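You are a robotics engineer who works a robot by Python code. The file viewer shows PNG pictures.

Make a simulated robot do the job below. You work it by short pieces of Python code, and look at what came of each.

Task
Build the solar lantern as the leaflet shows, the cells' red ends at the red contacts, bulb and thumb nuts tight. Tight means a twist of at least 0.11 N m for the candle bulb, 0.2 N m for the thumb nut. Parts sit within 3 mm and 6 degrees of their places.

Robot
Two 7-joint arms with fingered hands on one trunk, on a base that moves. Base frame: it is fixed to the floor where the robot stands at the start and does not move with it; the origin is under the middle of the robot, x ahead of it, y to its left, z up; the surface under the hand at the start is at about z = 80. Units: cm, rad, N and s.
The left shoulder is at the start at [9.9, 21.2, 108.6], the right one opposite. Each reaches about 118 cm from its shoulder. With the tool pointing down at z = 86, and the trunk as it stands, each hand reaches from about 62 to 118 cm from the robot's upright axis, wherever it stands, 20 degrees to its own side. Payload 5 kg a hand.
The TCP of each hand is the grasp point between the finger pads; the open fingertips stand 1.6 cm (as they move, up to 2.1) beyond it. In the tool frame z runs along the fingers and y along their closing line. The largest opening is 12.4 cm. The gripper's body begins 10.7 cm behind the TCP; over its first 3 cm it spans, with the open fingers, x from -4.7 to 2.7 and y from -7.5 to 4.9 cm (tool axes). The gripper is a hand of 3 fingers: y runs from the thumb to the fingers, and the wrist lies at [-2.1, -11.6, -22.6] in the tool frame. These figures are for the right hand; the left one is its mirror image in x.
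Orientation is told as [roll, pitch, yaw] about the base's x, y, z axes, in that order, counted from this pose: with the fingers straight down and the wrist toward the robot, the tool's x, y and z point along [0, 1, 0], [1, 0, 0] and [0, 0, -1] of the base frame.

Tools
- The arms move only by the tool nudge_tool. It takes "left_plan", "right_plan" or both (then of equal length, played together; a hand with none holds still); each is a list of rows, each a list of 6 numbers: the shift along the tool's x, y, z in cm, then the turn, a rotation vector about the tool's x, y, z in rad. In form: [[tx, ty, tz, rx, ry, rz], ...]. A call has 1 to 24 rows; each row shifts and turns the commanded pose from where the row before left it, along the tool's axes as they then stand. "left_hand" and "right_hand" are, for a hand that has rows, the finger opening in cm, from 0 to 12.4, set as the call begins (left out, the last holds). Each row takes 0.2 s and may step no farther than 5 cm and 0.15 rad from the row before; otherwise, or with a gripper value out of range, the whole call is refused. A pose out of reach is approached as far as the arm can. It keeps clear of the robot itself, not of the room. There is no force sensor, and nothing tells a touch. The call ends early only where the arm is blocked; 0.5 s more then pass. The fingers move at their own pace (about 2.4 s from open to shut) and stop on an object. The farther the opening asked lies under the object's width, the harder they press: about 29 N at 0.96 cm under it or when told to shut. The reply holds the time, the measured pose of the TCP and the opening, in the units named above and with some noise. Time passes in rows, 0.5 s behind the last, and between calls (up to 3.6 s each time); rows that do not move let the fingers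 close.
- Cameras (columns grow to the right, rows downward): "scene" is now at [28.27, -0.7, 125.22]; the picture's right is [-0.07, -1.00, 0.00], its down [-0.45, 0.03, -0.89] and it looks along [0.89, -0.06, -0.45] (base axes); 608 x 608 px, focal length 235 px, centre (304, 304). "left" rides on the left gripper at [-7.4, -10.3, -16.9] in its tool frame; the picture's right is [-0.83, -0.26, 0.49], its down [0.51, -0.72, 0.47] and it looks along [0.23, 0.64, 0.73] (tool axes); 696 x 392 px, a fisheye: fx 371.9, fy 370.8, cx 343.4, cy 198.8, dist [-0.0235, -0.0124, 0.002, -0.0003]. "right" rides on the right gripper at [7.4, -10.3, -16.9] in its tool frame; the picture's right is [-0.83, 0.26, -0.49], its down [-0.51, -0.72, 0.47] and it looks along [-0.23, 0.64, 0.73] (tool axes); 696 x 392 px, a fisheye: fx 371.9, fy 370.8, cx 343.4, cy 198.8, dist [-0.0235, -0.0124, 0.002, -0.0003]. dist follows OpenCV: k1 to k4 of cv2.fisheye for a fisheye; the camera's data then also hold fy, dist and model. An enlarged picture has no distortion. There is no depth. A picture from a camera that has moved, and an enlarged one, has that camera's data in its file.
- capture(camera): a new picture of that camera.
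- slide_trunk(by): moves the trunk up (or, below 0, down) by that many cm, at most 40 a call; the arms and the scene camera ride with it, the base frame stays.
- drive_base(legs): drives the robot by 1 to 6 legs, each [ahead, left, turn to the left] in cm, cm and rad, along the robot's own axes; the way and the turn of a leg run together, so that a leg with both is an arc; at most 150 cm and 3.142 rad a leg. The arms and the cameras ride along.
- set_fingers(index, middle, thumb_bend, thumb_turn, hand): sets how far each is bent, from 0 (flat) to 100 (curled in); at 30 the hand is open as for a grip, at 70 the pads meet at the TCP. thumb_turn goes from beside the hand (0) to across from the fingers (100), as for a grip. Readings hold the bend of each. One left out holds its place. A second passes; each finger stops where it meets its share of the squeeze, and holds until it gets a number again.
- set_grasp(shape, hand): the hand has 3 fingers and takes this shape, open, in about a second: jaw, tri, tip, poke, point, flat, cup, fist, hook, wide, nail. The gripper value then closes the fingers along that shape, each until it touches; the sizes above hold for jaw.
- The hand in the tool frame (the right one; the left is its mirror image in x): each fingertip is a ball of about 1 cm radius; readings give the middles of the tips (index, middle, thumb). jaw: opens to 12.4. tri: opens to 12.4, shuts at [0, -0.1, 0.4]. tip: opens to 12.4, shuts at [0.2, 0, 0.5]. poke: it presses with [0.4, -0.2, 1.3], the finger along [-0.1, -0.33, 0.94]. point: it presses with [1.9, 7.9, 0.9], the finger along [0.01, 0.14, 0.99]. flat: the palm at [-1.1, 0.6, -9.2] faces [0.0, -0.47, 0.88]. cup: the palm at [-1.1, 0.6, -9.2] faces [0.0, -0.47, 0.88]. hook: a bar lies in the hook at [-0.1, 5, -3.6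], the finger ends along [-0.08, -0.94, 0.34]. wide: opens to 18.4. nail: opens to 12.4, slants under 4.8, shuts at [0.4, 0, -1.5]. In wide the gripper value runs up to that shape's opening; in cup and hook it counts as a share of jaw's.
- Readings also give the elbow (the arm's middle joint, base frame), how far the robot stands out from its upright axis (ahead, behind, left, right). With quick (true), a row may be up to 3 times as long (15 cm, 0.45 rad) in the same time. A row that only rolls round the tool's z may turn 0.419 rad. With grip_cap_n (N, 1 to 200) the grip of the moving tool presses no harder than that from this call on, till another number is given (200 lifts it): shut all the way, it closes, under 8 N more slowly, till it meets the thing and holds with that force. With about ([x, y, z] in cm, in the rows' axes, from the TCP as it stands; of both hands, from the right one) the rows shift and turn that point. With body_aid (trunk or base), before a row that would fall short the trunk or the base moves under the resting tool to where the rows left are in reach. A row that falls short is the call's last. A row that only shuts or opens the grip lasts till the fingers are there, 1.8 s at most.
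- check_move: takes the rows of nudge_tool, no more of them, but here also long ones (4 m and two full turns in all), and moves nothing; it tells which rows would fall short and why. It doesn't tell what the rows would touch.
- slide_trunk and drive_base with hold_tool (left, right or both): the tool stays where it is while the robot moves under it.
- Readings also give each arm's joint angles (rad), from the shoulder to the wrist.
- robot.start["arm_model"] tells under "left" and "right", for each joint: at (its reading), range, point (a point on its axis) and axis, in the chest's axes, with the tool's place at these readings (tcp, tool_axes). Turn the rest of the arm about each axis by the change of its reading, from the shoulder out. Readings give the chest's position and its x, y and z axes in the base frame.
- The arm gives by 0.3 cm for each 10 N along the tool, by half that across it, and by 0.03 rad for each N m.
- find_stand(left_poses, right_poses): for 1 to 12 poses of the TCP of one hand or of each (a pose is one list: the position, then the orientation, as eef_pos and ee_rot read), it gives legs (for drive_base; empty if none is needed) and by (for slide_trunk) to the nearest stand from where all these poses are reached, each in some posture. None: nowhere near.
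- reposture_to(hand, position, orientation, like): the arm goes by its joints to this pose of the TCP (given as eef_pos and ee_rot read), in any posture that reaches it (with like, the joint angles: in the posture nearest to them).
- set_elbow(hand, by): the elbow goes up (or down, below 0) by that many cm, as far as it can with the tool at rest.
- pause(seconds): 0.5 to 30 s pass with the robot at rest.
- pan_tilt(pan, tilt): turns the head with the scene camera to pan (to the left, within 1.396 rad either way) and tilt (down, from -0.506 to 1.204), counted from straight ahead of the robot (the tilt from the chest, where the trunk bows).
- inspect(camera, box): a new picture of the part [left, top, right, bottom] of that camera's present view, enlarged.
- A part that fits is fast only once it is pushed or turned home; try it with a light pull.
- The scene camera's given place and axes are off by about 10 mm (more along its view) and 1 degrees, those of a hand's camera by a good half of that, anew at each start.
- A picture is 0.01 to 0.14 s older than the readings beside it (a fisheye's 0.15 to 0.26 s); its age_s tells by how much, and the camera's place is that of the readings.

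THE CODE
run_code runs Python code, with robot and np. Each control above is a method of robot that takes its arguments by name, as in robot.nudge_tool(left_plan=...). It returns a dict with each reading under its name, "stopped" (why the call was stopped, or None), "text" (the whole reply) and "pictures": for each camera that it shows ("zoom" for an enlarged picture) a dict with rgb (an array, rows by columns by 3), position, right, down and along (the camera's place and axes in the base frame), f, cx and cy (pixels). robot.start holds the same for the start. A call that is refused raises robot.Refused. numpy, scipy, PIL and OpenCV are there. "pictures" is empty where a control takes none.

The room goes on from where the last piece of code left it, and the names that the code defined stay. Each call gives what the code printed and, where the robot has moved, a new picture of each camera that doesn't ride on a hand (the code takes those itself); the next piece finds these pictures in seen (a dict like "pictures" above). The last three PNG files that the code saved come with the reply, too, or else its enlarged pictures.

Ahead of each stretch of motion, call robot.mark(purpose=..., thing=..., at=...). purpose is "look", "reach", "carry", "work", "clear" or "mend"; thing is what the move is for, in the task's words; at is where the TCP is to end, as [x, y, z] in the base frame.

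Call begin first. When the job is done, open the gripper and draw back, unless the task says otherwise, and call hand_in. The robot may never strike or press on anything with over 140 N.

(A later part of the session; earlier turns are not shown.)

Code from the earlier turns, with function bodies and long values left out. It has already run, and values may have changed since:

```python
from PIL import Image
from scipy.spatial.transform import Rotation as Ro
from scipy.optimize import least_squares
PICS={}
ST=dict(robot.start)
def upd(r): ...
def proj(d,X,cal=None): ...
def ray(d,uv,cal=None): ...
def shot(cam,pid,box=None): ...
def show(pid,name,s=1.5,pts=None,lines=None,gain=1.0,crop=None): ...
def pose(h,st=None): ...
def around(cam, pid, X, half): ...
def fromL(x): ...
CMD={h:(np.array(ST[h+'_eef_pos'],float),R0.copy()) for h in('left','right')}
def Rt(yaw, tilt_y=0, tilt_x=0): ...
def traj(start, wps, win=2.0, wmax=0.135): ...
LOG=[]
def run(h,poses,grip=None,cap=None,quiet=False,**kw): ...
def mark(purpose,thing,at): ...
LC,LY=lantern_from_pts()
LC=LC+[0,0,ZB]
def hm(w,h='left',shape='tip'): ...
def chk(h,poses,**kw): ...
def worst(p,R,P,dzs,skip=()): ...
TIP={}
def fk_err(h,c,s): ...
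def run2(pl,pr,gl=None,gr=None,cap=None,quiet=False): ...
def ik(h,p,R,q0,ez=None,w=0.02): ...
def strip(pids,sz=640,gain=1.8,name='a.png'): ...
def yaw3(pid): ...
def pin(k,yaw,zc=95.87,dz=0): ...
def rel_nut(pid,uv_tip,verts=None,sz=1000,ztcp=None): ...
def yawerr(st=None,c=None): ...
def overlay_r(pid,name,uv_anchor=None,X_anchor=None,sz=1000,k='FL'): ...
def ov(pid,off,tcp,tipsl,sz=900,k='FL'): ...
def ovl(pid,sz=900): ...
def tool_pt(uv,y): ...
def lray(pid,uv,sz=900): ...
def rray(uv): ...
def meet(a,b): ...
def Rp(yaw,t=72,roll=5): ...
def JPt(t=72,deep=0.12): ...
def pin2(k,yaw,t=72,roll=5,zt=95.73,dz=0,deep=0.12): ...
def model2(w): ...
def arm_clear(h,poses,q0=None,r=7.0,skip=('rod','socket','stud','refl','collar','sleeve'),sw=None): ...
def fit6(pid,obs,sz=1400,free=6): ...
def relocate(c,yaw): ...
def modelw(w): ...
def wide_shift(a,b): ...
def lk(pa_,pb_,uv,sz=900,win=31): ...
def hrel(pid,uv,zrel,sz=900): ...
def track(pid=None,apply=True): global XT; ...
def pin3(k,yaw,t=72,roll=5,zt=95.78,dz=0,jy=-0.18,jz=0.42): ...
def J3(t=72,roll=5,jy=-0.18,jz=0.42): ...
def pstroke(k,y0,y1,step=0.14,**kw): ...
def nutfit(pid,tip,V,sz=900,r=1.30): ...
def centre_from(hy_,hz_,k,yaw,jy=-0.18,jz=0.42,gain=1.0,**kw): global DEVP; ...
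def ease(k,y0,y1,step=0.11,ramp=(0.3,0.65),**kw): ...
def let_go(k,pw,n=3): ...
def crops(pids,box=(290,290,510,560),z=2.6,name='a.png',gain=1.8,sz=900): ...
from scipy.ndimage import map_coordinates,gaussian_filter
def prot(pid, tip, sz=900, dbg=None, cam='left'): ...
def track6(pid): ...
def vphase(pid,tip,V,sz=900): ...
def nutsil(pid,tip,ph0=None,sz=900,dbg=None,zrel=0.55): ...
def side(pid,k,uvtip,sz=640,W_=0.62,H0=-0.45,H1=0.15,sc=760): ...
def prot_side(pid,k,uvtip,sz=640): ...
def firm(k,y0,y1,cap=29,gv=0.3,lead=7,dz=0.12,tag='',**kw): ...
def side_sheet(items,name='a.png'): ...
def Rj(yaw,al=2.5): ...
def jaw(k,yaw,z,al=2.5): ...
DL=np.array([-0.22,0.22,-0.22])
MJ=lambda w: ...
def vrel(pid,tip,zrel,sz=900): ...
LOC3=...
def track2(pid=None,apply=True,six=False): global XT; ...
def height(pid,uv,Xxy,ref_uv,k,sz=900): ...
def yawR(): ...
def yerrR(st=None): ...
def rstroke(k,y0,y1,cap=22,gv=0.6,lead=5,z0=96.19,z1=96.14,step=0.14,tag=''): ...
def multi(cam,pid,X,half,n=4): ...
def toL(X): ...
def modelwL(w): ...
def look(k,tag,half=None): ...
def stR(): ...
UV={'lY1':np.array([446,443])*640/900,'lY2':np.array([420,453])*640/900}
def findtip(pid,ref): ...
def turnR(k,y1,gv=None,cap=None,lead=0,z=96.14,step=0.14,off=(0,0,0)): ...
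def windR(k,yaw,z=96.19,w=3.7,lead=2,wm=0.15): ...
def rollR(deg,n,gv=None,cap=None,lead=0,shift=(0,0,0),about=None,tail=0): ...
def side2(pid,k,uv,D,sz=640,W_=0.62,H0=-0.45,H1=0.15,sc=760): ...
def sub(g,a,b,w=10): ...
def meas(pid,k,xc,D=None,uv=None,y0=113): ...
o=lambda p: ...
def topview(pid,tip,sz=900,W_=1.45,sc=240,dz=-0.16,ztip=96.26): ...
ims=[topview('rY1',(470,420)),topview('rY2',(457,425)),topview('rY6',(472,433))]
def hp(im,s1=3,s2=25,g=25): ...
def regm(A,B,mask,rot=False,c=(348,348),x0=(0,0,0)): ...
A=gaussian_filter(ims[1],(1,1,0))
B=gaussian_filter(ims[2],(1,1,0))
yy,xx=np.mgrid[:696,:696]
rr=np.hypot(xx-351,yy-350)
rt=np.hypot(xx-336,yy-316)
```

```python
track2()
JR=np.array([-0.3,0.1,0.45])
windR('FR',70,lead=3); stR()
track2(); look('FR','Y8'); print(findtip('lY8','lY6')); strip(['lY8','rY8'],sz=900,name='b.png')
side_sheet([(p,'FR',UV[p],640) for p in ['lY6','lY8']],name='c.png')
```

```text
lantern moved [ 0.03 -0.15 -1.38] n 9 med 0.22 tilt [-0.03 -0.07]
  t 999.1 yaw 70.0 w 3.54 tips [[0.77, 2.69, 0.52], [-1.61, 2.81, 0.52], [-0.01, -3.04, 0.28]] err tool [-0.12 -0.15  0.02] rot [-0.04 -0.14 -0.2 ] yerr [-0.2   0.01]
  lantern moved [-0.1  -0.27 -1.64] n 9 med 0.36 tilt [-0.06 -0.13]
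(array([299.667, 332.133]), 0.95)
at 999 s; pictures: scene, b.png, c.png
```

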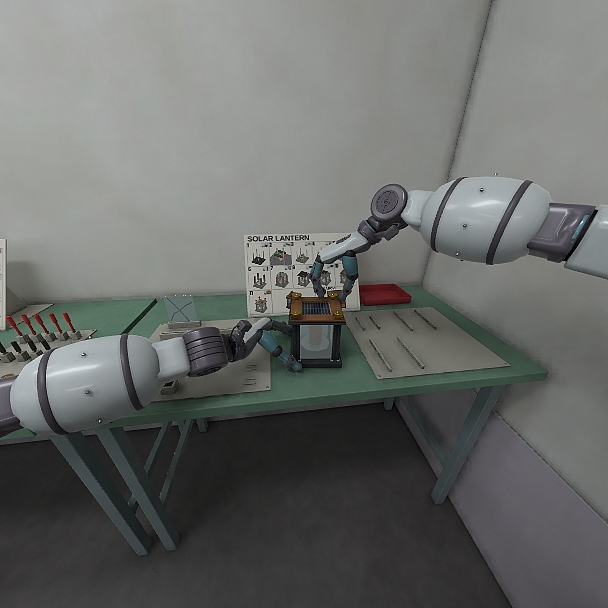

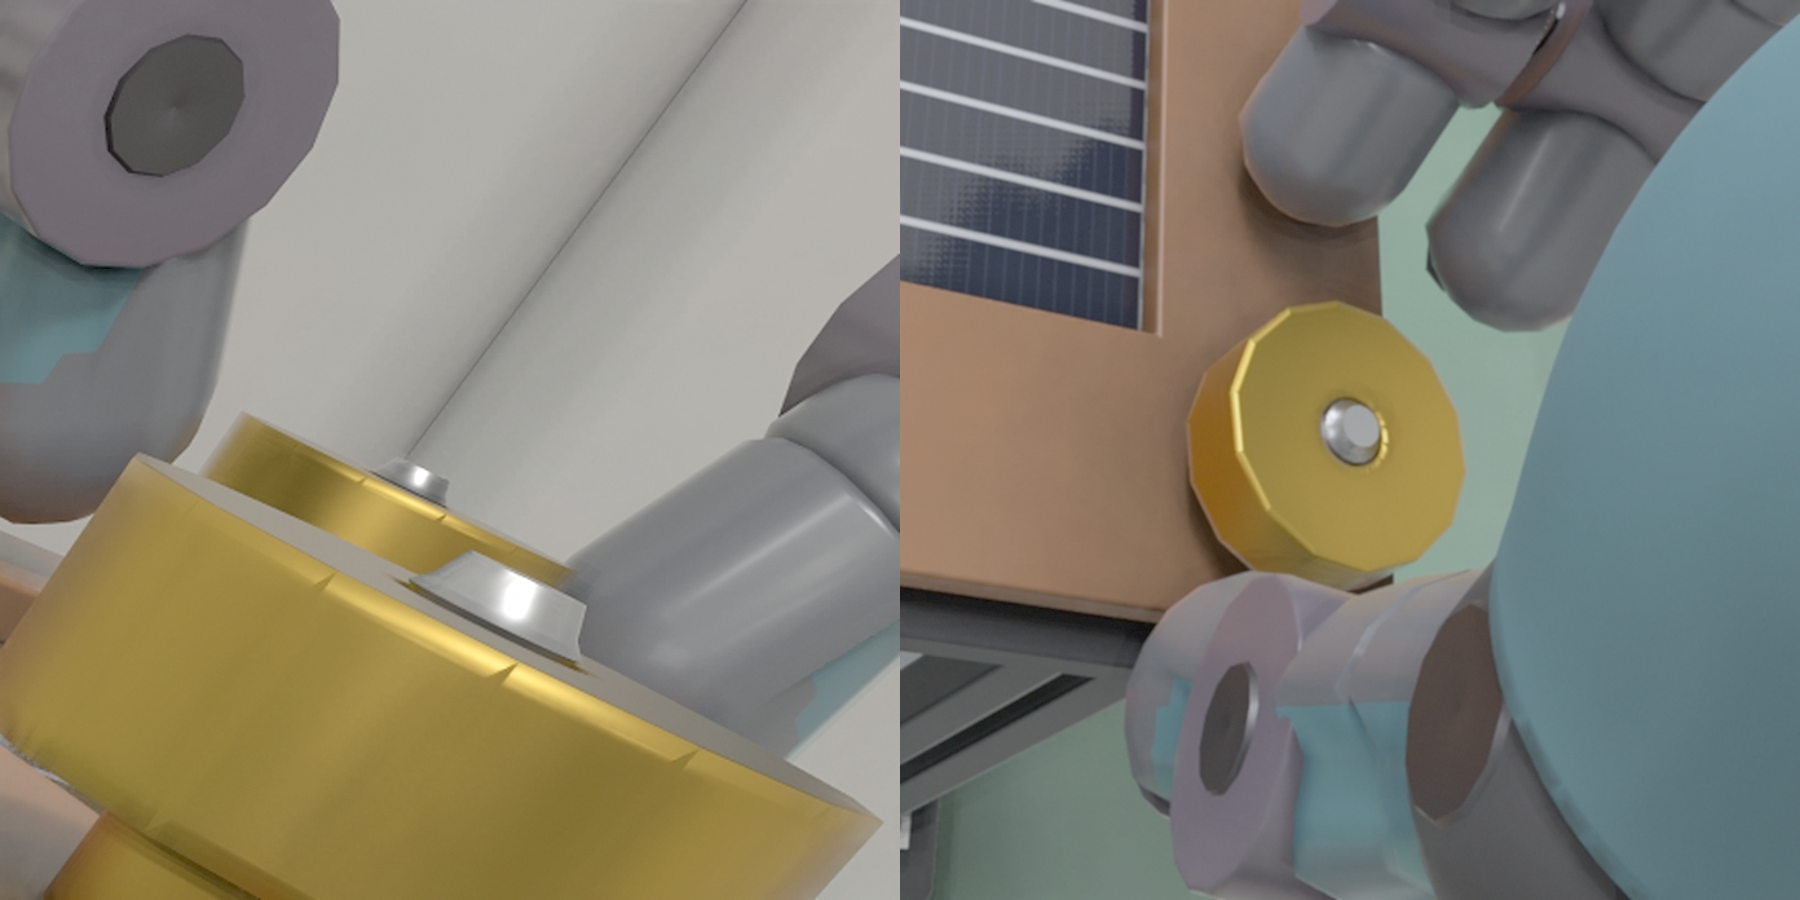

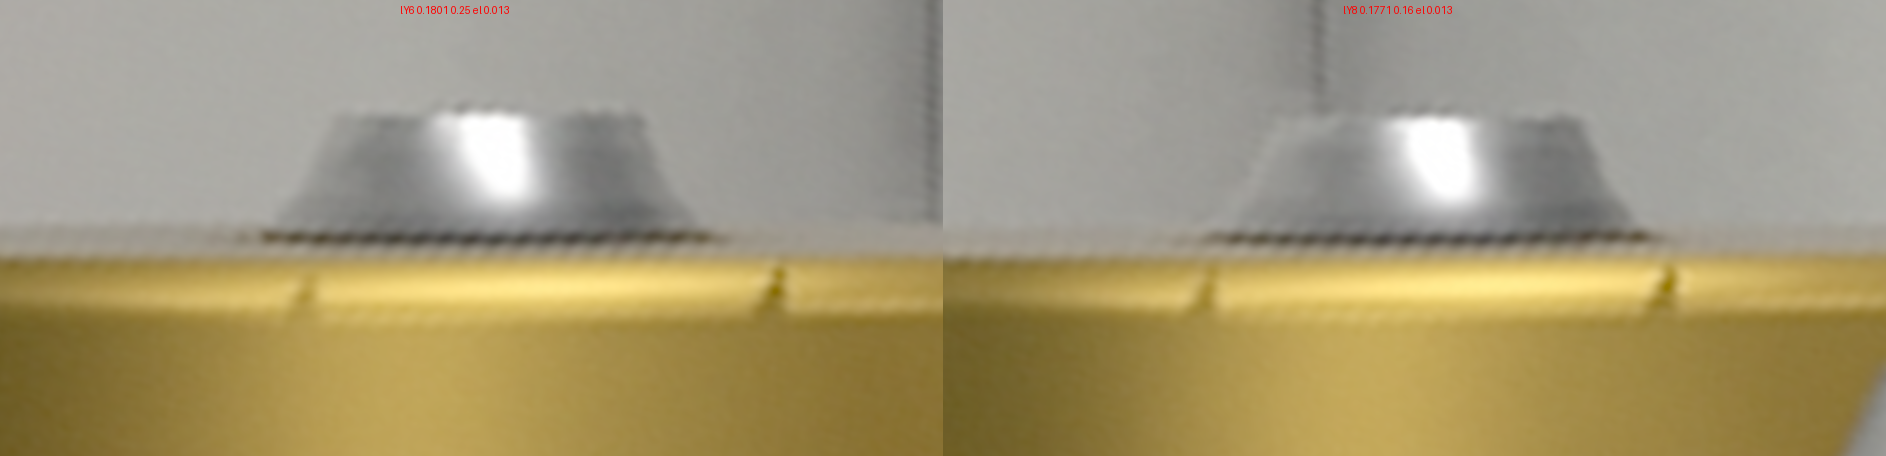

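```python
def stL():
    e=fk_err('left',CMD['left'],ST); p,R=CMD['left']; Rm=Ro.from_rotvec(np.radians(e[1])).as_matrix()@R; pm=np.array(ST['left_eef_pos'])
    print('  L err',e[0].round(2),e[1].round(2),'w',ST['left_width'],ST['left_bend'],[list(toL(pm+Rm@np.array(t)).round(2)) for t in ST['left_fingertips']])
stL(); print(LC,np.degrees(LY))
around('scene','sX3',np.array([*LC[:2],85]),50); shot('left','lX3'); shot('right','rX3')
strip(['sX3'],sz=900,name='b.png'); show('lX3','c.png',s=2,gain=1.8); show('rX3','a.png',s=2,gain=1.8)
for h,c,s in LOG[-9:]:
    e=fk_err('left',CMD['left'],s); print(s['time_s'],h,e[0].round(2),e[1].round(2),s['left_width'],s['left_fingertips'],s['chest position'])
```

```text
L err [ 0.14  0.62 -0.28] [-0.17 -0.08  1.92] w 12.61 [29.0, 28.0, 35.0, 97.0] [[np.float64(7.01), np.float64(5.63), np.float64(83.17)], [np.float64(7.55), np.float64(6.89), np.float64(81.39)], [np.float64(-7.76), np.float64(4.5), np.float64(81.52)]]
[81.001 -8.11  82.   ] -2.6567891058978748
979.2 right [-0.41  0.91 -0.19] [-0.24  0.15  1.11] 12.86 [[-0.82, 7.0, 0.29], [1.43, 7.68, 0.21], [-0.06, -7.4, -0.09]] [9.0, -0.1, 107.0]
981.9 right [-0.24  1.38 -0.17] [-0.25 -0.13  2.05] 12.85 [[-0.68, 7.31, 0.28], [1.5, 7.48, 0.36], [-0.04, -7.7, -0.05]] [8.92, 0.0, 107.32]
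984.4 left [-0.07 -0.12 -0.08] [-0.12 -0.24  0.93] 14.54 [[-0.79, 8.26, -0.38], [1.43, 8.23, -0.16], [-0.02, -8.44, -0.41]] [8.85, 0.06, 107.39]
985.8 left [-0.06  0.11 -0.12] [-0.18  0.49  0.67] 13.57 [[-0.88, 7.38, 0.11], [1.49, 7.42, 0.16], [-0.06, -7.71, -0.1]] [8.84, 0.11, 107.39]
990.2 right [-0.22  0.3  -0.22] [-0.3   0.25  1.24] 11.8 [[-0.68, 7.07, 0.38], [1.63, 7.34, 0.43], [-0.11, -7.33, 0.14]] [8.76, 0.04, 107.18]
992.6 right [-0.03  0.46 -0.29] [-0.25  0.08  1.51] 12.81 [[-0.69, 7.48, 0.38], [1.48, 7.3, 0.41], [-0.13, -7.39, 0.1]] [8.69, 0.13, 107.84]
995.0 right [ 0.15  0.61 -0.1 ] [-0.34  0.12  1.76] 12.63 [[-0.6, 7.55, 0.1], [1.5, 7.09, 0.47], [-0.09, -7.6, 0.06]] [8.74, 0.12, 107.84]
997.0 right [ 0.02  0.66 -0.15] [-0.25 -0.29  1.74] 12.64 [[-0.75, 7.1, 0.37], [1.61, 7.59, 0.34], [-0.15, -7.51, 0.12]] [8.67, 0.09, 107.79]
999.1 right [ 0.14  0.62 -0.28] [-0.17 -0.08  1.92] 12.61 [[-0.58, 7.09, 0.27], [1.61, 7.59, 0.34], [-0.11, -7.81, -0.02]] [8.75, 0.1, 107.8]
at 999 s; pictures: b.png, c.png, a.png
```

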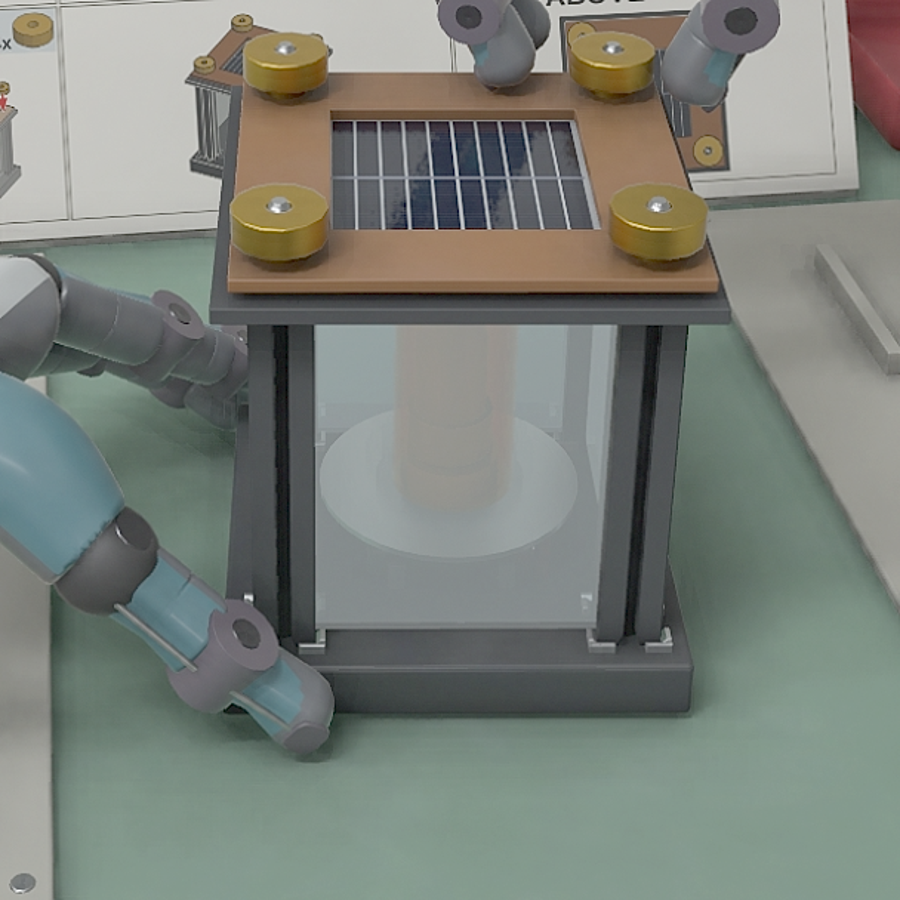

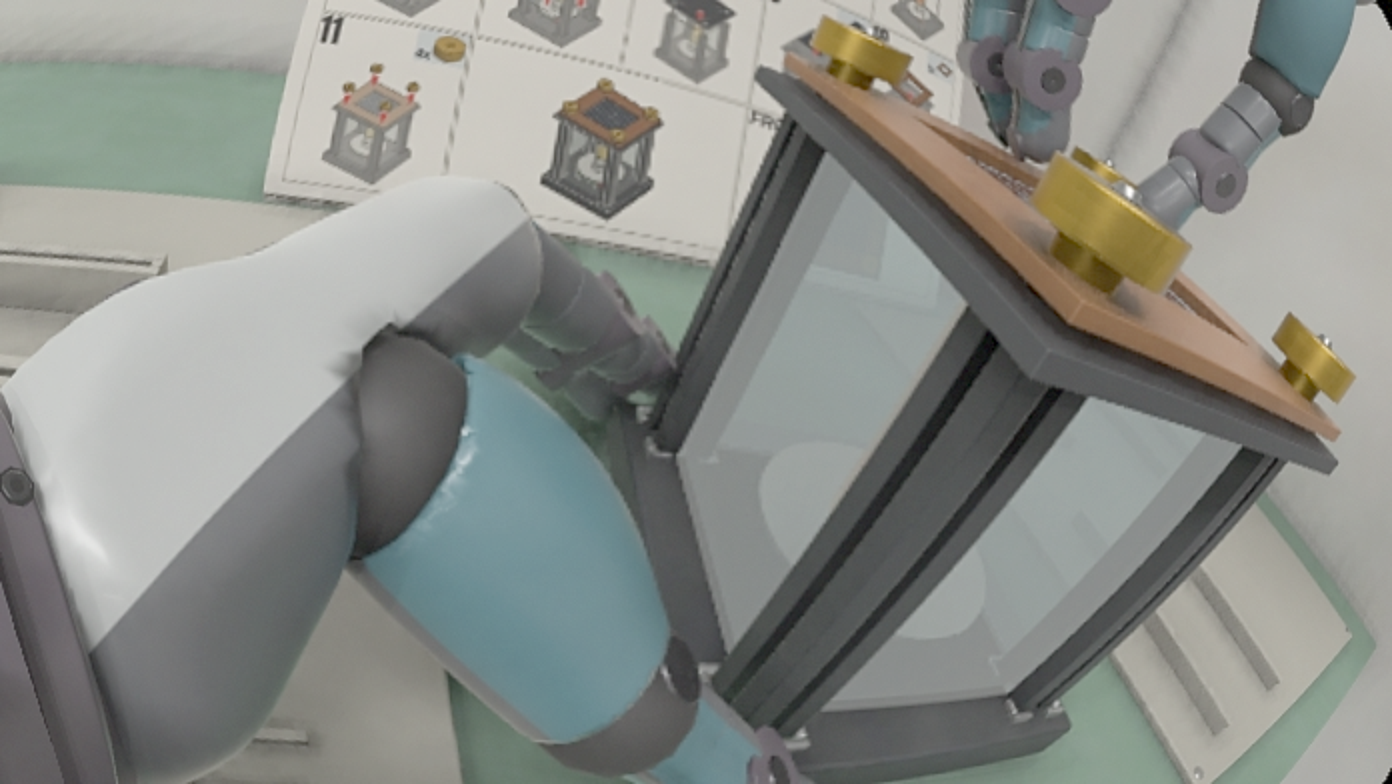

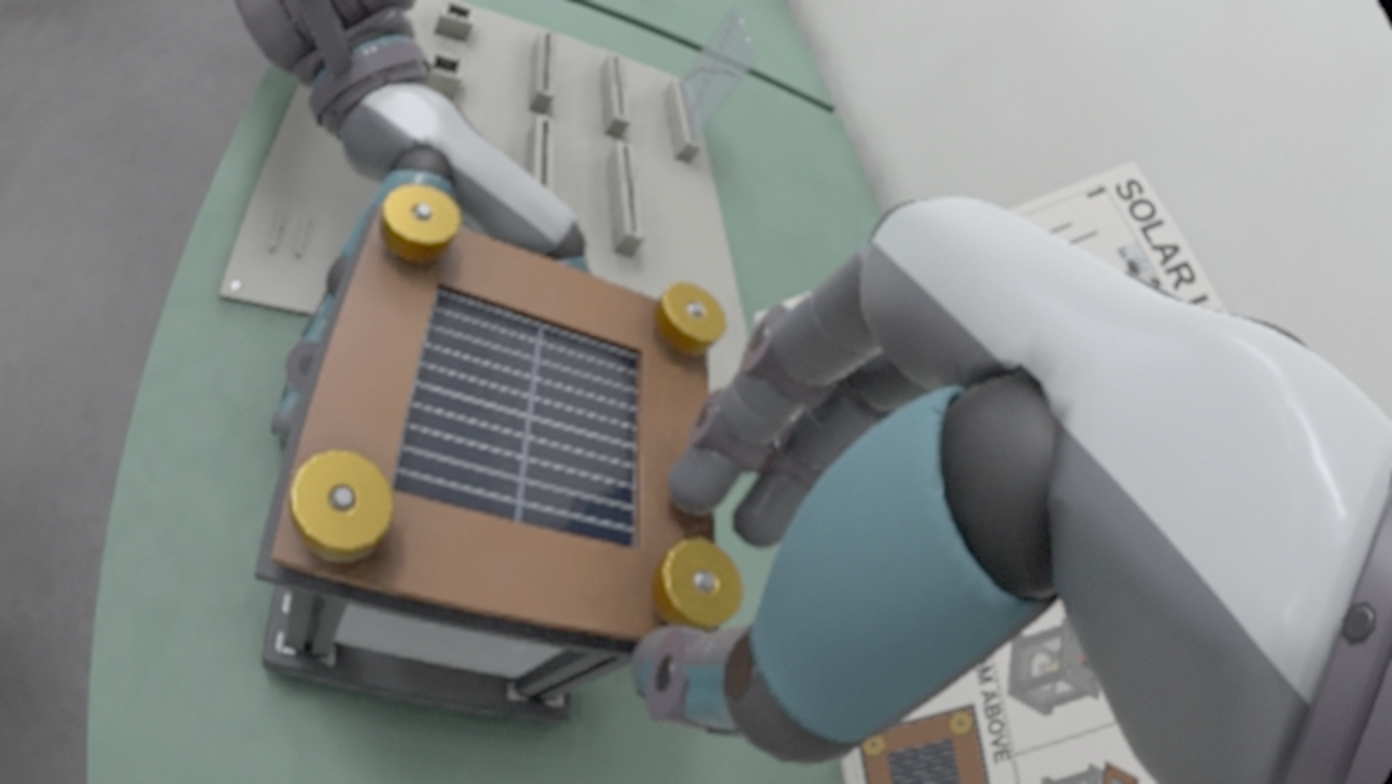

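```python
X,R=vrel('rY8',(460,426),0.05); print('nut in tool',(R.T@X).round(2), 'TIP-based',(R.T@(TIP['FR']-pose('right')[0])).round(2))
print(LOC3)
```

```text
nut in tool [-0.18 -0.3  -0.06] TIP-based [-0.13 -0.32 -0.12]
[(-5, 5, 16.01), (-5, -5, 16.01), (5, -5, 16.01), (5, 5, 16.01), (-6.75, -6.75, 0), (-6.75, -6.75, 1.75), (-6.3, 6.3, 14.4), (-6.3, -6.3, 14.4), (-6.75, 6.75, 13.6), (-6.75, -6.75, 13.6), (3.8, -3.8, 14.2), (-3.8, -3.8, 14.2), (-3.8, 3.8, 14.2), (3.8, 3.8, 14.2), (-6, -5.7, 1.95), (-6, -4.2, 1.95), (-6, 4.2, 1.95), (0, 0, 14.0), (-5.9, -5.9, 12.2), (-5.9, 4.1, 12.2)]
at 999 s; pictures: none, as the robot has not moved
```

```python
from scipy.spatial import cKDTree
PK=np.array([-0.4,-0.2,1.3])
def Rpoke(yaw,az,tilt):
    zz=np.array([np.sin(np.radians(tilt))*np.cos(np.radians(az)),np.sin(np.radians(tilt))*np.sin(np.radians(az)),-np.cos(np.radians(tilt))])
    Rb=Rt(yaw); ax=np.cross(Rb[:,2],zz); return Ro.from_rotvec(ax/np.linalg.norm(ax)*np.radians(tilt)).as_matrix()@Rb
def pokepose(loc,R,z):
    c=fromL([loc[0],loc[1],0]); c[2]=z+0.93; return (c-R@(PK-np.array([0,0,0.93])),R)
ML=hm(0,'left','tip'); MLp=np.vstack(list(ML.values())); MR=hm(3.8,'right','jaw'); MRp=np.vstack(list(MR.values())); MRn=np.concatenate([[k]*len(v) for k,v in MR.items()]); MLn=np.concatenate([[k]*len(v) for k,v in ML.items()])
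def gap2(pl,k,yaws):
    T=cKDTree(pl[0]+MLp@pl[1].T); best=(99,)
    for y in yaws:
        p,R=jaw(k,y,96.15); d,i=T.query(p+MRp@R.T); j=d.argmin()
        if d[j]<best[0]: best=(round(float(d[j]),1),y,str(MRn[j]),str(MLn[i[j]]))
    return best
for yaw,az,tilt in [(0,-90,30),(-20,-80,32),(-45,-80,32),(-45,-90,40),(-70,-85,30),(-90,-90,28)]:
    R=Rpoke(yaw,az,tilt); pl=pokepose((0,4.8),R,94.68); fdir=R@np.array([0.1,-0.33,0.94])
    q,e=ik('left',pl[0],R,np.array(ST['left_joint angles']))
    print((yaw,az,tilt),'finger tilt %.0f'%np.degrees(np.arccos(-fdir[2])),'ik',round(e,2),q.round(2))
    print('    ',[(k,gap2(pl,k,range(10,81,10))) for k in ('FR','NR','FL')])
```

```text
(0, -90, 30) finger tilt 30 ik 0.0 [ 2.26  0.7  -1.46  1.86  1.16 -1.03  1.45]
     [('FR', (2.3, 10, 'cam', 'cam')), ('NR', (4.9, 10, 'cam', 'cam')), ('FL', (0.0, 20, 'tdist', 'itip'))]
(-20, -80, 32) finger tilt 21 ik 0.0 [ 2.27  0.77 -1.54  1.89  1.1  -0.7   1.18]
     [('FR', (4.3, 70, 'iprox', 'iprox')), ('NR', (5.7, 40, 'idist', 'ttip')), ('FL', (0.0, 10, 'tdist', 'idist'))]
(-45, -80, 32) finger tilt 14 ik 0.0 [ 2.79  0.62 -2.3   1.8   0.38  0.09  1.9 ]
     [('FR', (3.8, 80, 'iprox', 'iprox')), ('NR', (5.1, 20, 'iprox', 'idist')), ('FL', (0.0, 10, 'ttip', 'itip'))]
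(-45, -90, 40) finger tilt 24 ik 0.0 [ 2.66  0.69 -2.18  1.75  0.29  0.19  2.  ]
     [('FR', (4.1, 80, 'iprox', 'idist')), ('NR', (5.4, 20, 'idist', 'itip')), ('FL', (0.0, 10, 'tdist', 'idist'))]
(-70, -85, 30) finger tilt 9 ik 0.0 [ 2.63  0.65 -2.11  1.62 -0.04  0.46  1.91]
     [('FR', (3.2, 70, 'iprox', 'mid')), ('NR', (3.8, 30, 'iprox', 'iprox')), ('FL', (0.0, 10, 'ttip', 'itip'))]
(-90, -90, 28) finger tilt 10 ik 0.0 [ 2.51  0.6  -1.95  1.45 -0.18  0.8   1.77]
     [('FR', (2.5, 70, 'iprox', 'mid')), ('NR', (3.2, 30, 'iprox', 'iprox')), ('FL', (0.0, 10, 'palm', 'palm'))]
at 999 s; pictures: none, as the robot has not moved
```

```python
RP=Rpoke(-25,-80,32); PP=pokepose((0,4.8),RP,94.68)
p0,R_0=CMD['left']
w1=p0+np.array([0.3,6.0,4.5]); w2=PP[0]+np.array([0,7.0,3.0])
Rm=Ro.from_matrix(R_0)*Ro.from_rotvec(0.15*(Ro.from_matrix(R_0).inv()*Ro.from_matrix(RP)).as_rotvec())
psA=[CMD['left']]*2+traj(CMD['left'],[(w1,Rm.as_matrix(),2.0),(w2,RP,3.0)],win=2.0)
for p,R in psA:
    print(np.round(p,1),[(k,float(v[0]),v[1]) for k,v in worst(p+DL,R,modelwL(14.6),[0])])
chk('left',psA)
T=cKDTree(CMD['right'][0]+MRp@CMD['right'][1].T); Lw=np.vstack(list(modelwL(14.6).values())); print([round(T.query(p+Lw@R.T)[0].min(),1) for p,R in psA])
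```

```text
[81.2 -3.1 82.3] [('mtip', 0.32, 'base'), ('mdist', 0.46, 'base'), ('ttip', 0.84, 'base')]
[81.2 -3.1 82.3] [('mtip', 0.32, 'base'), ('mdist', 0.46, 'base'), ('ttip', 0.84, 'base')]
[81.2 -2.7 82.6] [('mtip', 0.35, 'base'), ('mdist', 0.54, 'base'), ('ttip', 0.84, 'base')]
[81.2 -1.5 83.5] [('ttip', 0.88, 'base'), ('tdist', 1.0, 'base'), ('mtip', 1.03, 'base')]
[81.3  0.  84.6] [('ttip', 1.57, 'base'), ('tdist', 1.63, 'base'), ('itip', 1.94, 'pFL')]
[81.4  1.6 85.8] [('itip', 3.11, 'pFL'), ('ttip', 3.16, 'base'), ('idist', 3.19, 'pFL')]
[81.5  2.7 87.5] [('itip', 3.87, 'pFL'), ('idist', 3.96, 'pFL'), ('ttip', 4.68, 'pNL')]
[81.5  3.2 90.1] [('itip', 3.06, 'roof'), ('idist', 3.14, 'roof'), ('iprox', 4.02, 'roof')]
[81.5  3.5 93. ] [('itip', 2.49, 'roof'), ('idist', 2.62, 'roof'), ('iprox', 4.12, 'roof')]
[81.5  3.8 95.9] [('itip', 3.34, 'nutOnFL'), ('idist', 3.44, 'nutOnFL'), ('mtip', 4.69, 'roof')]
[81.5  4.1 98.1] [('itip', 4.52, 'nutOnFL'), ('idist', 4.61, 'nutOnFL'), ('mtip', 5.46, 'nutOnFL')]
[81.5  4.1 98.8] [('itip', 5.07, 'nutOnFL'), ('idist', 5.14, 'nutOnFL'), ('mtip', 5.83, 'nutOnFL')]
every row is in reach
left fingertips at the last pose, as now bent (base frame): [[87.4, 1.4, 100.8], [88.8, 2.9, 99.9], [74.3, 6.7, 96.3]]
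[np.float64(11.5), np.float64(11.5), np.float64(11.6), np.float64(11.7), np.float64(11.8), np.float64(12.2), np.float64(11.9), np.float64(10.8), np.float64(9.5), np.float64(8.3), np.float64(7.8), np.float64(7.8)]
at 999 s; pictures: scene
```

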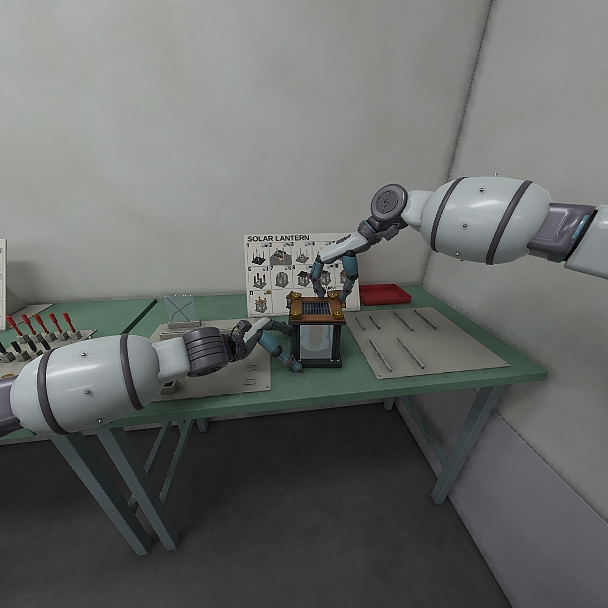

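```python
mark('reach','brown frame',PP[0])
run('left',psA,14.6,cap=200)
r=upd(robot.set_grasp(shape='poke',hand='left')); print(ST['left_fingertips'],ST['left_bend'],ST['left_width'])
track2()
PP=pokepose((0,4.8),RP,94.68)
ps=traj(CMD['left'],[(PP[0]+np.array([0,0.6,1.8]),RP,2.2),(PP[0]+np.array([0,0,0.7])-DL,RP,0.8)],win=1.5)
run('left',ps); print(fk_err('left',CMD['left'],ST))
shot('left','lZ1'); around('right','rZ1',fromL([0,4.8,13.5]),70); around('scene','sZ1',fromL([0,2,14]),40)
strip(['rZ1','sZ1'],sz=800,name='b.png'); show('lZ1','c.png',s=2,gain=1.8,pts=TIP)
```

```text
left t 1003.0 pos [81.35  4.33 98.56] err [-0.195  0.206 -0.251] rot err(deg) [ 0.016 -0.444  0.875] w 14.63 stopped None
[[-0.48, -0.5, 0.2], [1.34, -0.4, -5.24], [-2.08, 0.55, -4.29]] [72.0, 91.0, 100.0, 85.0] 0.0
  lantern moved [ 0.   -0.    0.08] n 8 med 0.27 tilt [0.01 0.  ]
left t 1006.4 pos [81.58 -2.9  96.65] err [-0.183  0.2   -0.081] rot err(deg) [-0.055 -0.478  0.8  ] w 0.0 stopped None
(array([-0.159,  0.142, -0.15 ]), array([-0.123, -0.412,  0.872]))
at 1006 s; pictures: scene, b.png, c.png
```

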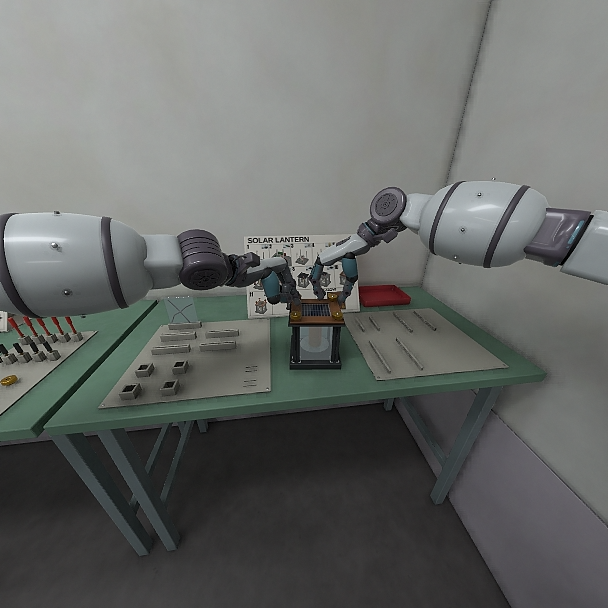

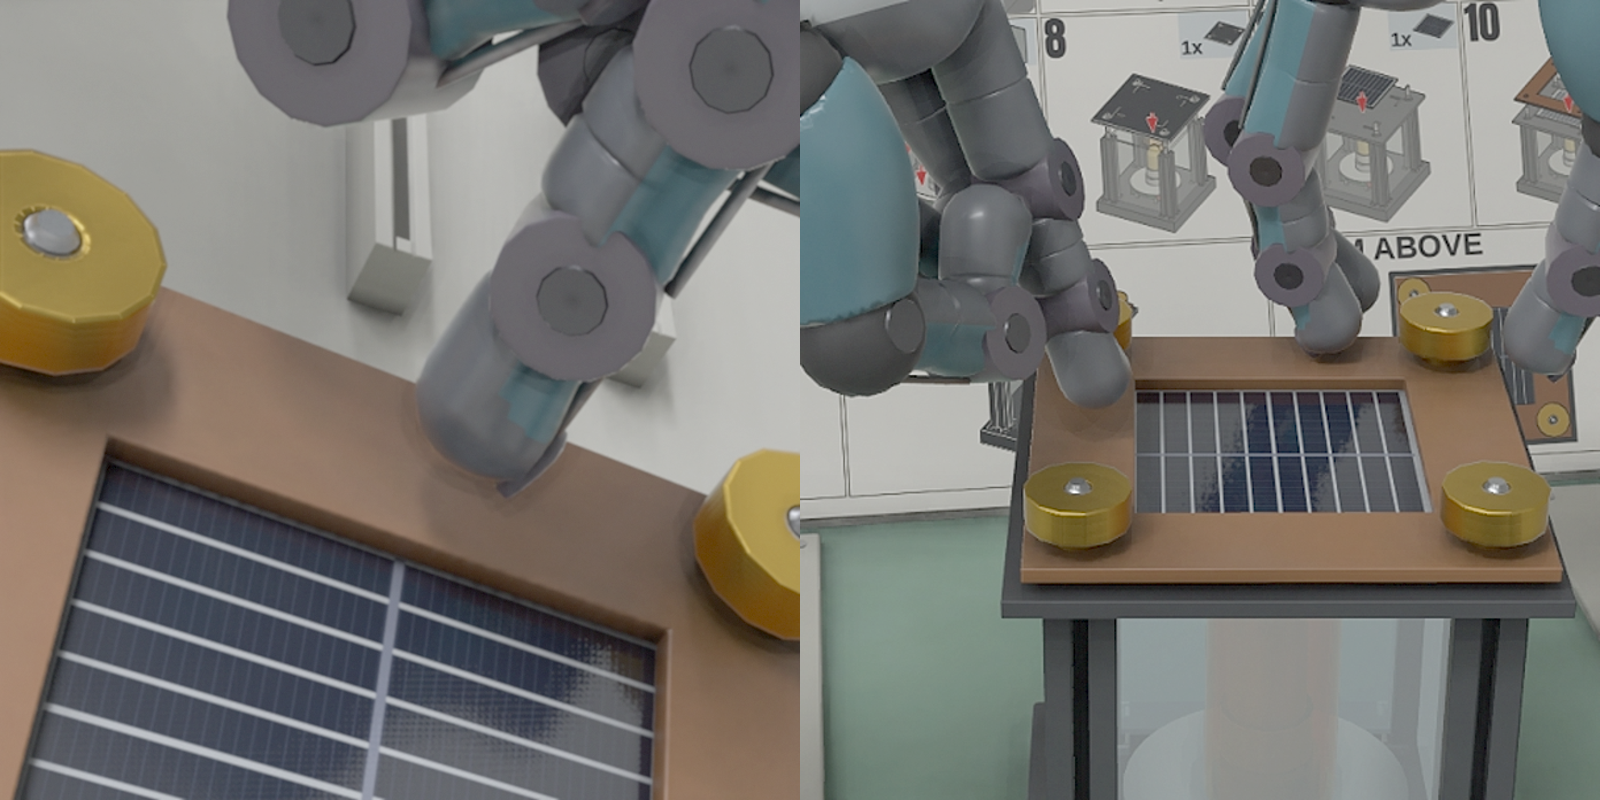

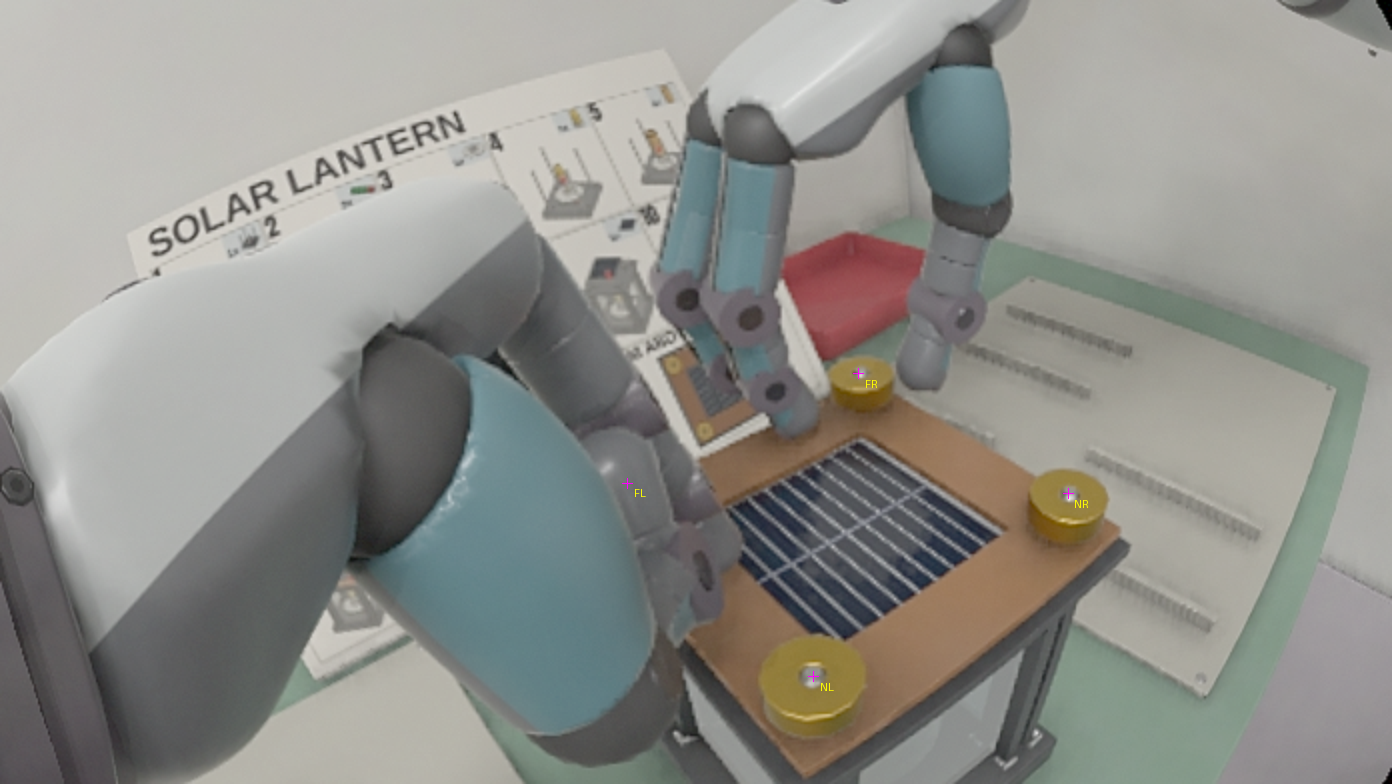

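```python
p,R=pose('left'); c=p+R@np.array(ST['left_fingertips'][0]); print(toL(c))
eL0=fk_err('left',CMD['left'],ST); eP0=p-CMD['left'][0]
tgt=fromL([0,4.9,0]); tgt[2]=94.68+0.95
dv=tgt-c; press=np.array([0,0,-0.38-0.3])+0.32*RP[:,2]
pl=traj(CMD['left'],[(CMD['left'][0]+dv,None,0.5),(CMD['left'][0]+dv+press,None,0.3)],win=1.0)
pr=traj(CMD['right'],[(CMD['right'][0]+CMD['right'][1]@np.array([0.2,-0.36,0.04]),None,0.2)],win=1.0)
mark('work','brown frame',pl[-1][0]); run2(pl,pr)
def FL_():
    e=pose('left')[0]-CMD['left'][0]-eP0; zt=CMD['left'][1][:,2]; C=0.015*(np.eye(3)+np.outer(zt,zt)); p,R=pose('left')
    print('  left press',(-np.linalg.solve(C,e)).round(0),'tip',toL(p+R@np.array(ST['left_fingertips'][0])).round(2),ST['left_fingertips'][0])
FL_(); stR(); track2(); look('FR','Z2'); around('right','rZ2b',fromL([0,4.8,13.5]),70); strip(['lZ2','rZ2','rZ2b'],sz=700,name='b.png')
```

```text
[ 0.426  4.658 96.483]
left t 1008.6 pos [81.31 -2.56 95.78] err [-0.067  0.446  0.854] rot err(deg) [-0.343 -1.105  1.012] w 0.0 stopped None
right t 1008.6 pos [ 85.53 -13.44  96.2 ] err [ 0.19  -0.176  0.096] rot err(deg) [-0.167 -0.183 -0.281] w 3.55 stopped None
  left press [-11.  -1. -37.] tip [ 0.08  5.01 95.64] [-0.38, 0.13, 0.41]
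  t 1008.6 yaw 70.0 w 3.55 tips [[0.77, 2.69, 0.52], [-1.61, 2.81, 0.52], [-0.01, -3.04, 0.28]] err tool [-0.04 -0.05 -0.07] rot [-0.09 -0.22 -0.24] yerr [-0.24 -0.28]
  lantern moved [-0.03  0.01  0.02] n 6 med 0.14 tilt [-0.14 -0.52]
at 1009 s; pictures: scene
```

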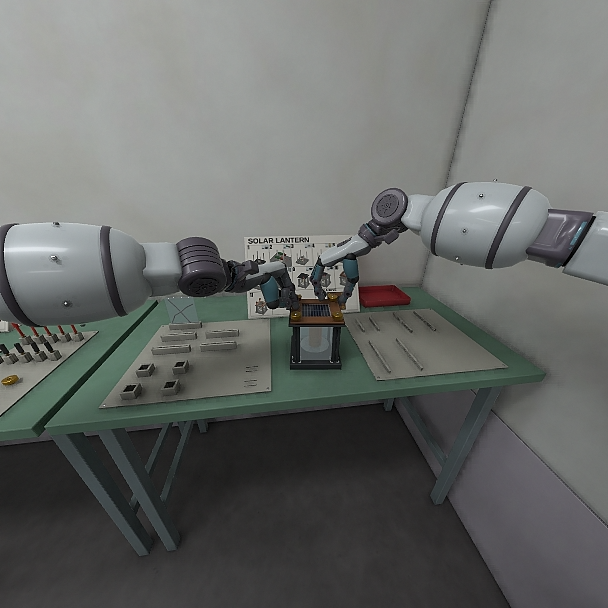

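View /workdir/runs/start0/b.png

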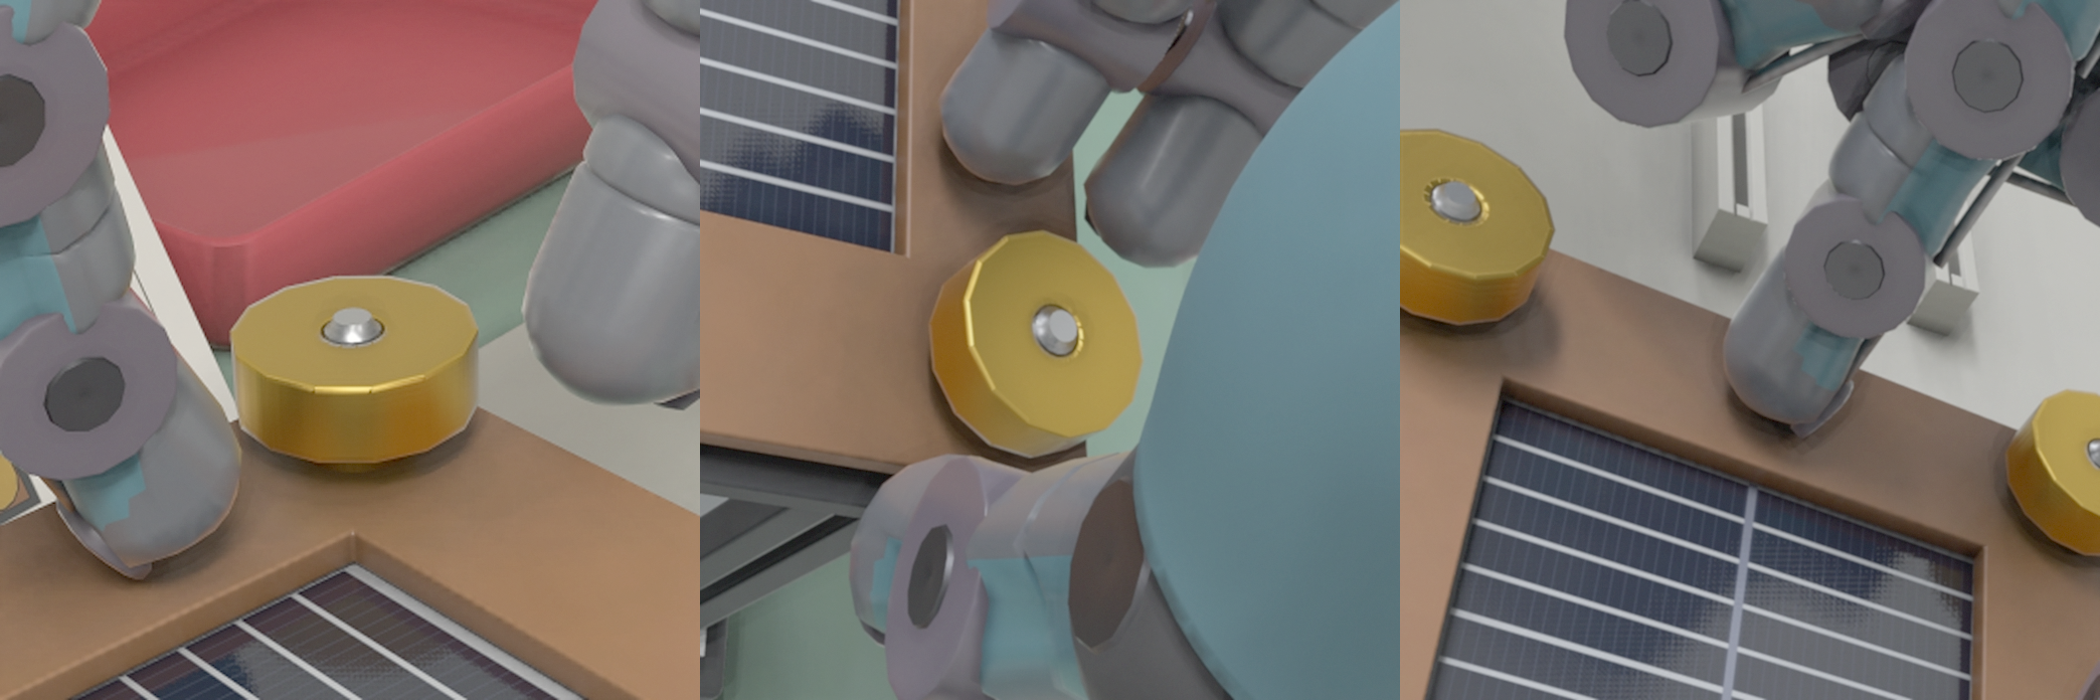

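```python
def topv(pid,k,c=None,W_=1.5,sc=200,z=96.09):
    d=PICS[pid]; c=TIP[k][:2] if c is None else c; xs=np.arange(-W_,W_,1/sc)
    G=np.r_[c,z]+(-xs)[:,None,None]*np.array([1.,0,0])+(-xs)[None,:,None]*np.array([0,1.,0]); q=proj(d,G)-0.5
    return np.stack([map_coordinates(d['rgb'][...,i].astype(float),[q[...,1],q[...,0]],order=3,mode='nearest') for i in range(3)],-1)
def rodtop(pid,k):
    # centre of the grey spot inside the brass face, in source px
    a=PICS[pid]['rgb'].astype(float); yel=((a[...,0]-a[...,2])/(a.sum(2)+1)>0.16)&(a[...,1]>0.72*a[...,0])
    from scipy.ndimage import label,binary_fill_holes,binary_closing,center_of_mass
    yel=binary_closing(yel,iterations=2); holes=binary_fill_holes(yel)&~yel; lab,n=label(holes); u0=proj(PICS[pid],TIP[k]); best=None
    for i in range(1,n+1):
        m=lab==i
        if m.sum()>400:
            c=np.array(center_of_mass(m))[::-1]+0.5
            if best is None or np.linalg.norm(c-u0)<np.linalg.norm(best-u0): best=c
    return best
def gauge(pid,k,uv=None,dbg=None):
    d=PICS[pid]; uv=rodtop(pid,k) if uv is None else np.array(uv,float); o,v=ray(d,uv); c0=(o+v*(96.14-o[2])/v[2])[:2]
    a=np.sqrt(d['rgb'].astype(float)); a=gaussian_filter(a,(1.0,1.0,0))
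    def samp(P): q=proj(d,P)-0.5; return np.stack([map_coordinates(a[...,i],[q[...,1],q[...,0]],order=1,mode='nearest') for i in range(3)],-1)
    vd=v[:2]/np.linalg.norm(v[:2]); cot=np.linalg.norm(v[:2])/-v[2]
    ts=np.linspace(-0.42,0.42,9)
    def poly(x,z):
        an=np.radians(x[2]+np.arange(14)*360/14+180/14); n=np.c_[np.cos(an),np.sin(an)]; t=np.c_[-n[:,1],n[:,0]]
        P=x[:2]+n[:,None]*x[3]+t[:,None]*ts[None,:,None]*0.58; N=np.repeat(n[:,None],9,1)
        return np.concatenate([P,np.full((14,9,1),z)],-1),np.concatenate([N,np.zeros((14,9,1))],-1)
    def score(x,e=0.02):
        P,N=poly(x,96.06); g=np.linalg.norm(samp(P+e*N)-samp(P-e*N),axis=-1); return np.sqrt(g+0.05).mean()
    from scipy.optimize import minimize
    best=max(((score(np.r_[c0+dd,ph,1.25],0.035),tuple(np.r_[c0+dd,ph,1.25])) for ph in np.arange(0,25.7,3.2) for dd in [np.array([i,j])*0.04 for i in(-2,-1,0,1,2) for j in(-2,-1,0,1,2)]))
    x0=np.array(best[1]); S=np.array([0.02,0.02,2,0.02]); q=minimize(lambda u:-score(x0+u*S),np.zeros(4),method='Nelder-Mead',options=dict(initial_simplex=np.vstack([np.zeros(4),np.eye(4)]),xatol=1e-2,fatol=1e-6)); x=x0+q.x*S
    if dbg:
        P,N=poly(x,96.06); show(pid,dbg,s=1.4,gain=1.8,lines=[list(p) for p in P])
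    return dict(c=x[:2],ph=(x[2]-np.degrees(LY))%(360/14),wph=x[2]%(360/14),r=x[3],cot=cot,vd=vd)
for p in ['rY6','rY8','rZ2','lZ2']:
    g=gauge(p,'FR',dbg='c.png' if p=='rZ2' else 'a.png' if p=='lZ2' else None); print(p,{k:np.round(v,3) for k,v in g.items()})
X,R=vrel('rZ2',(468,417),0.06); print('nut in tool',(R.T@X).round(2), 'TIP-based',(R.T@(TIP['FR']-pose('right')[0])).round(2))
```

```text
rY6 {'c': array([ 86.329, -12.798]), 'ph': np.float64(23.172), 'wph': np.float64(20.622), 'r': np.float64(1.278), 'cot': np.float64(0.774), 'vd': array([0.903, 0.431])}
rY8 {'c': array([ 85.914, -13.397]), 'ph': np.float64(19.079), 'wph': np.float64(16.529), 'r': np.float64(1.28), 'cot': np.float64(0.775), 'vd': array([0.845, 0.535])}
rZ2 {'c': array([ 85.975, -13.294]), 'ph': np.float64(19.084), 'wph': np.float64(16.534), 'r': np.float64(1.277), 'cot': np.float64(0.802), 'vd': array([0.849, 0.529])}
lZ2 {'c': array([ 85.739, -13.461]), 'ph': np.float64(16.02), 'wph': np.float64(13.47), 'r': np.float64(1.275), 'cot': np.float64(1.871), 'vd': array([ 0.731, -0.683])}
Traceback (most recent call last):
  File "code481", line 37, in <module>
    X,R=vrel('rZ2',(468,417),0.06); print('nut in tool',(R.T@X).round(2), 'TIP-based',(R.T@(TIP['FR']-pose('right')[0])).round(2))
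        ~~~~^^^^^^^^^^^^^^^^^^^^^^
  File "code443", line 2, in vrel
    d=PICS[pid]; key=stn(d); sv=CAL.pop(key,None); p,R=tcp_cam(d); s=sz/d['rgb'].shape[1]
                                                       ~~~~~~~^^^
  File "code19", line 18, in tcp_cam
    h=d['cam']; R=d['R']@MR[h].T; return d['pos']-R@MT[h],R
                         ~~^^^
KeyError: 'right'
at 1009 s; pictures: c.png, a.png
```

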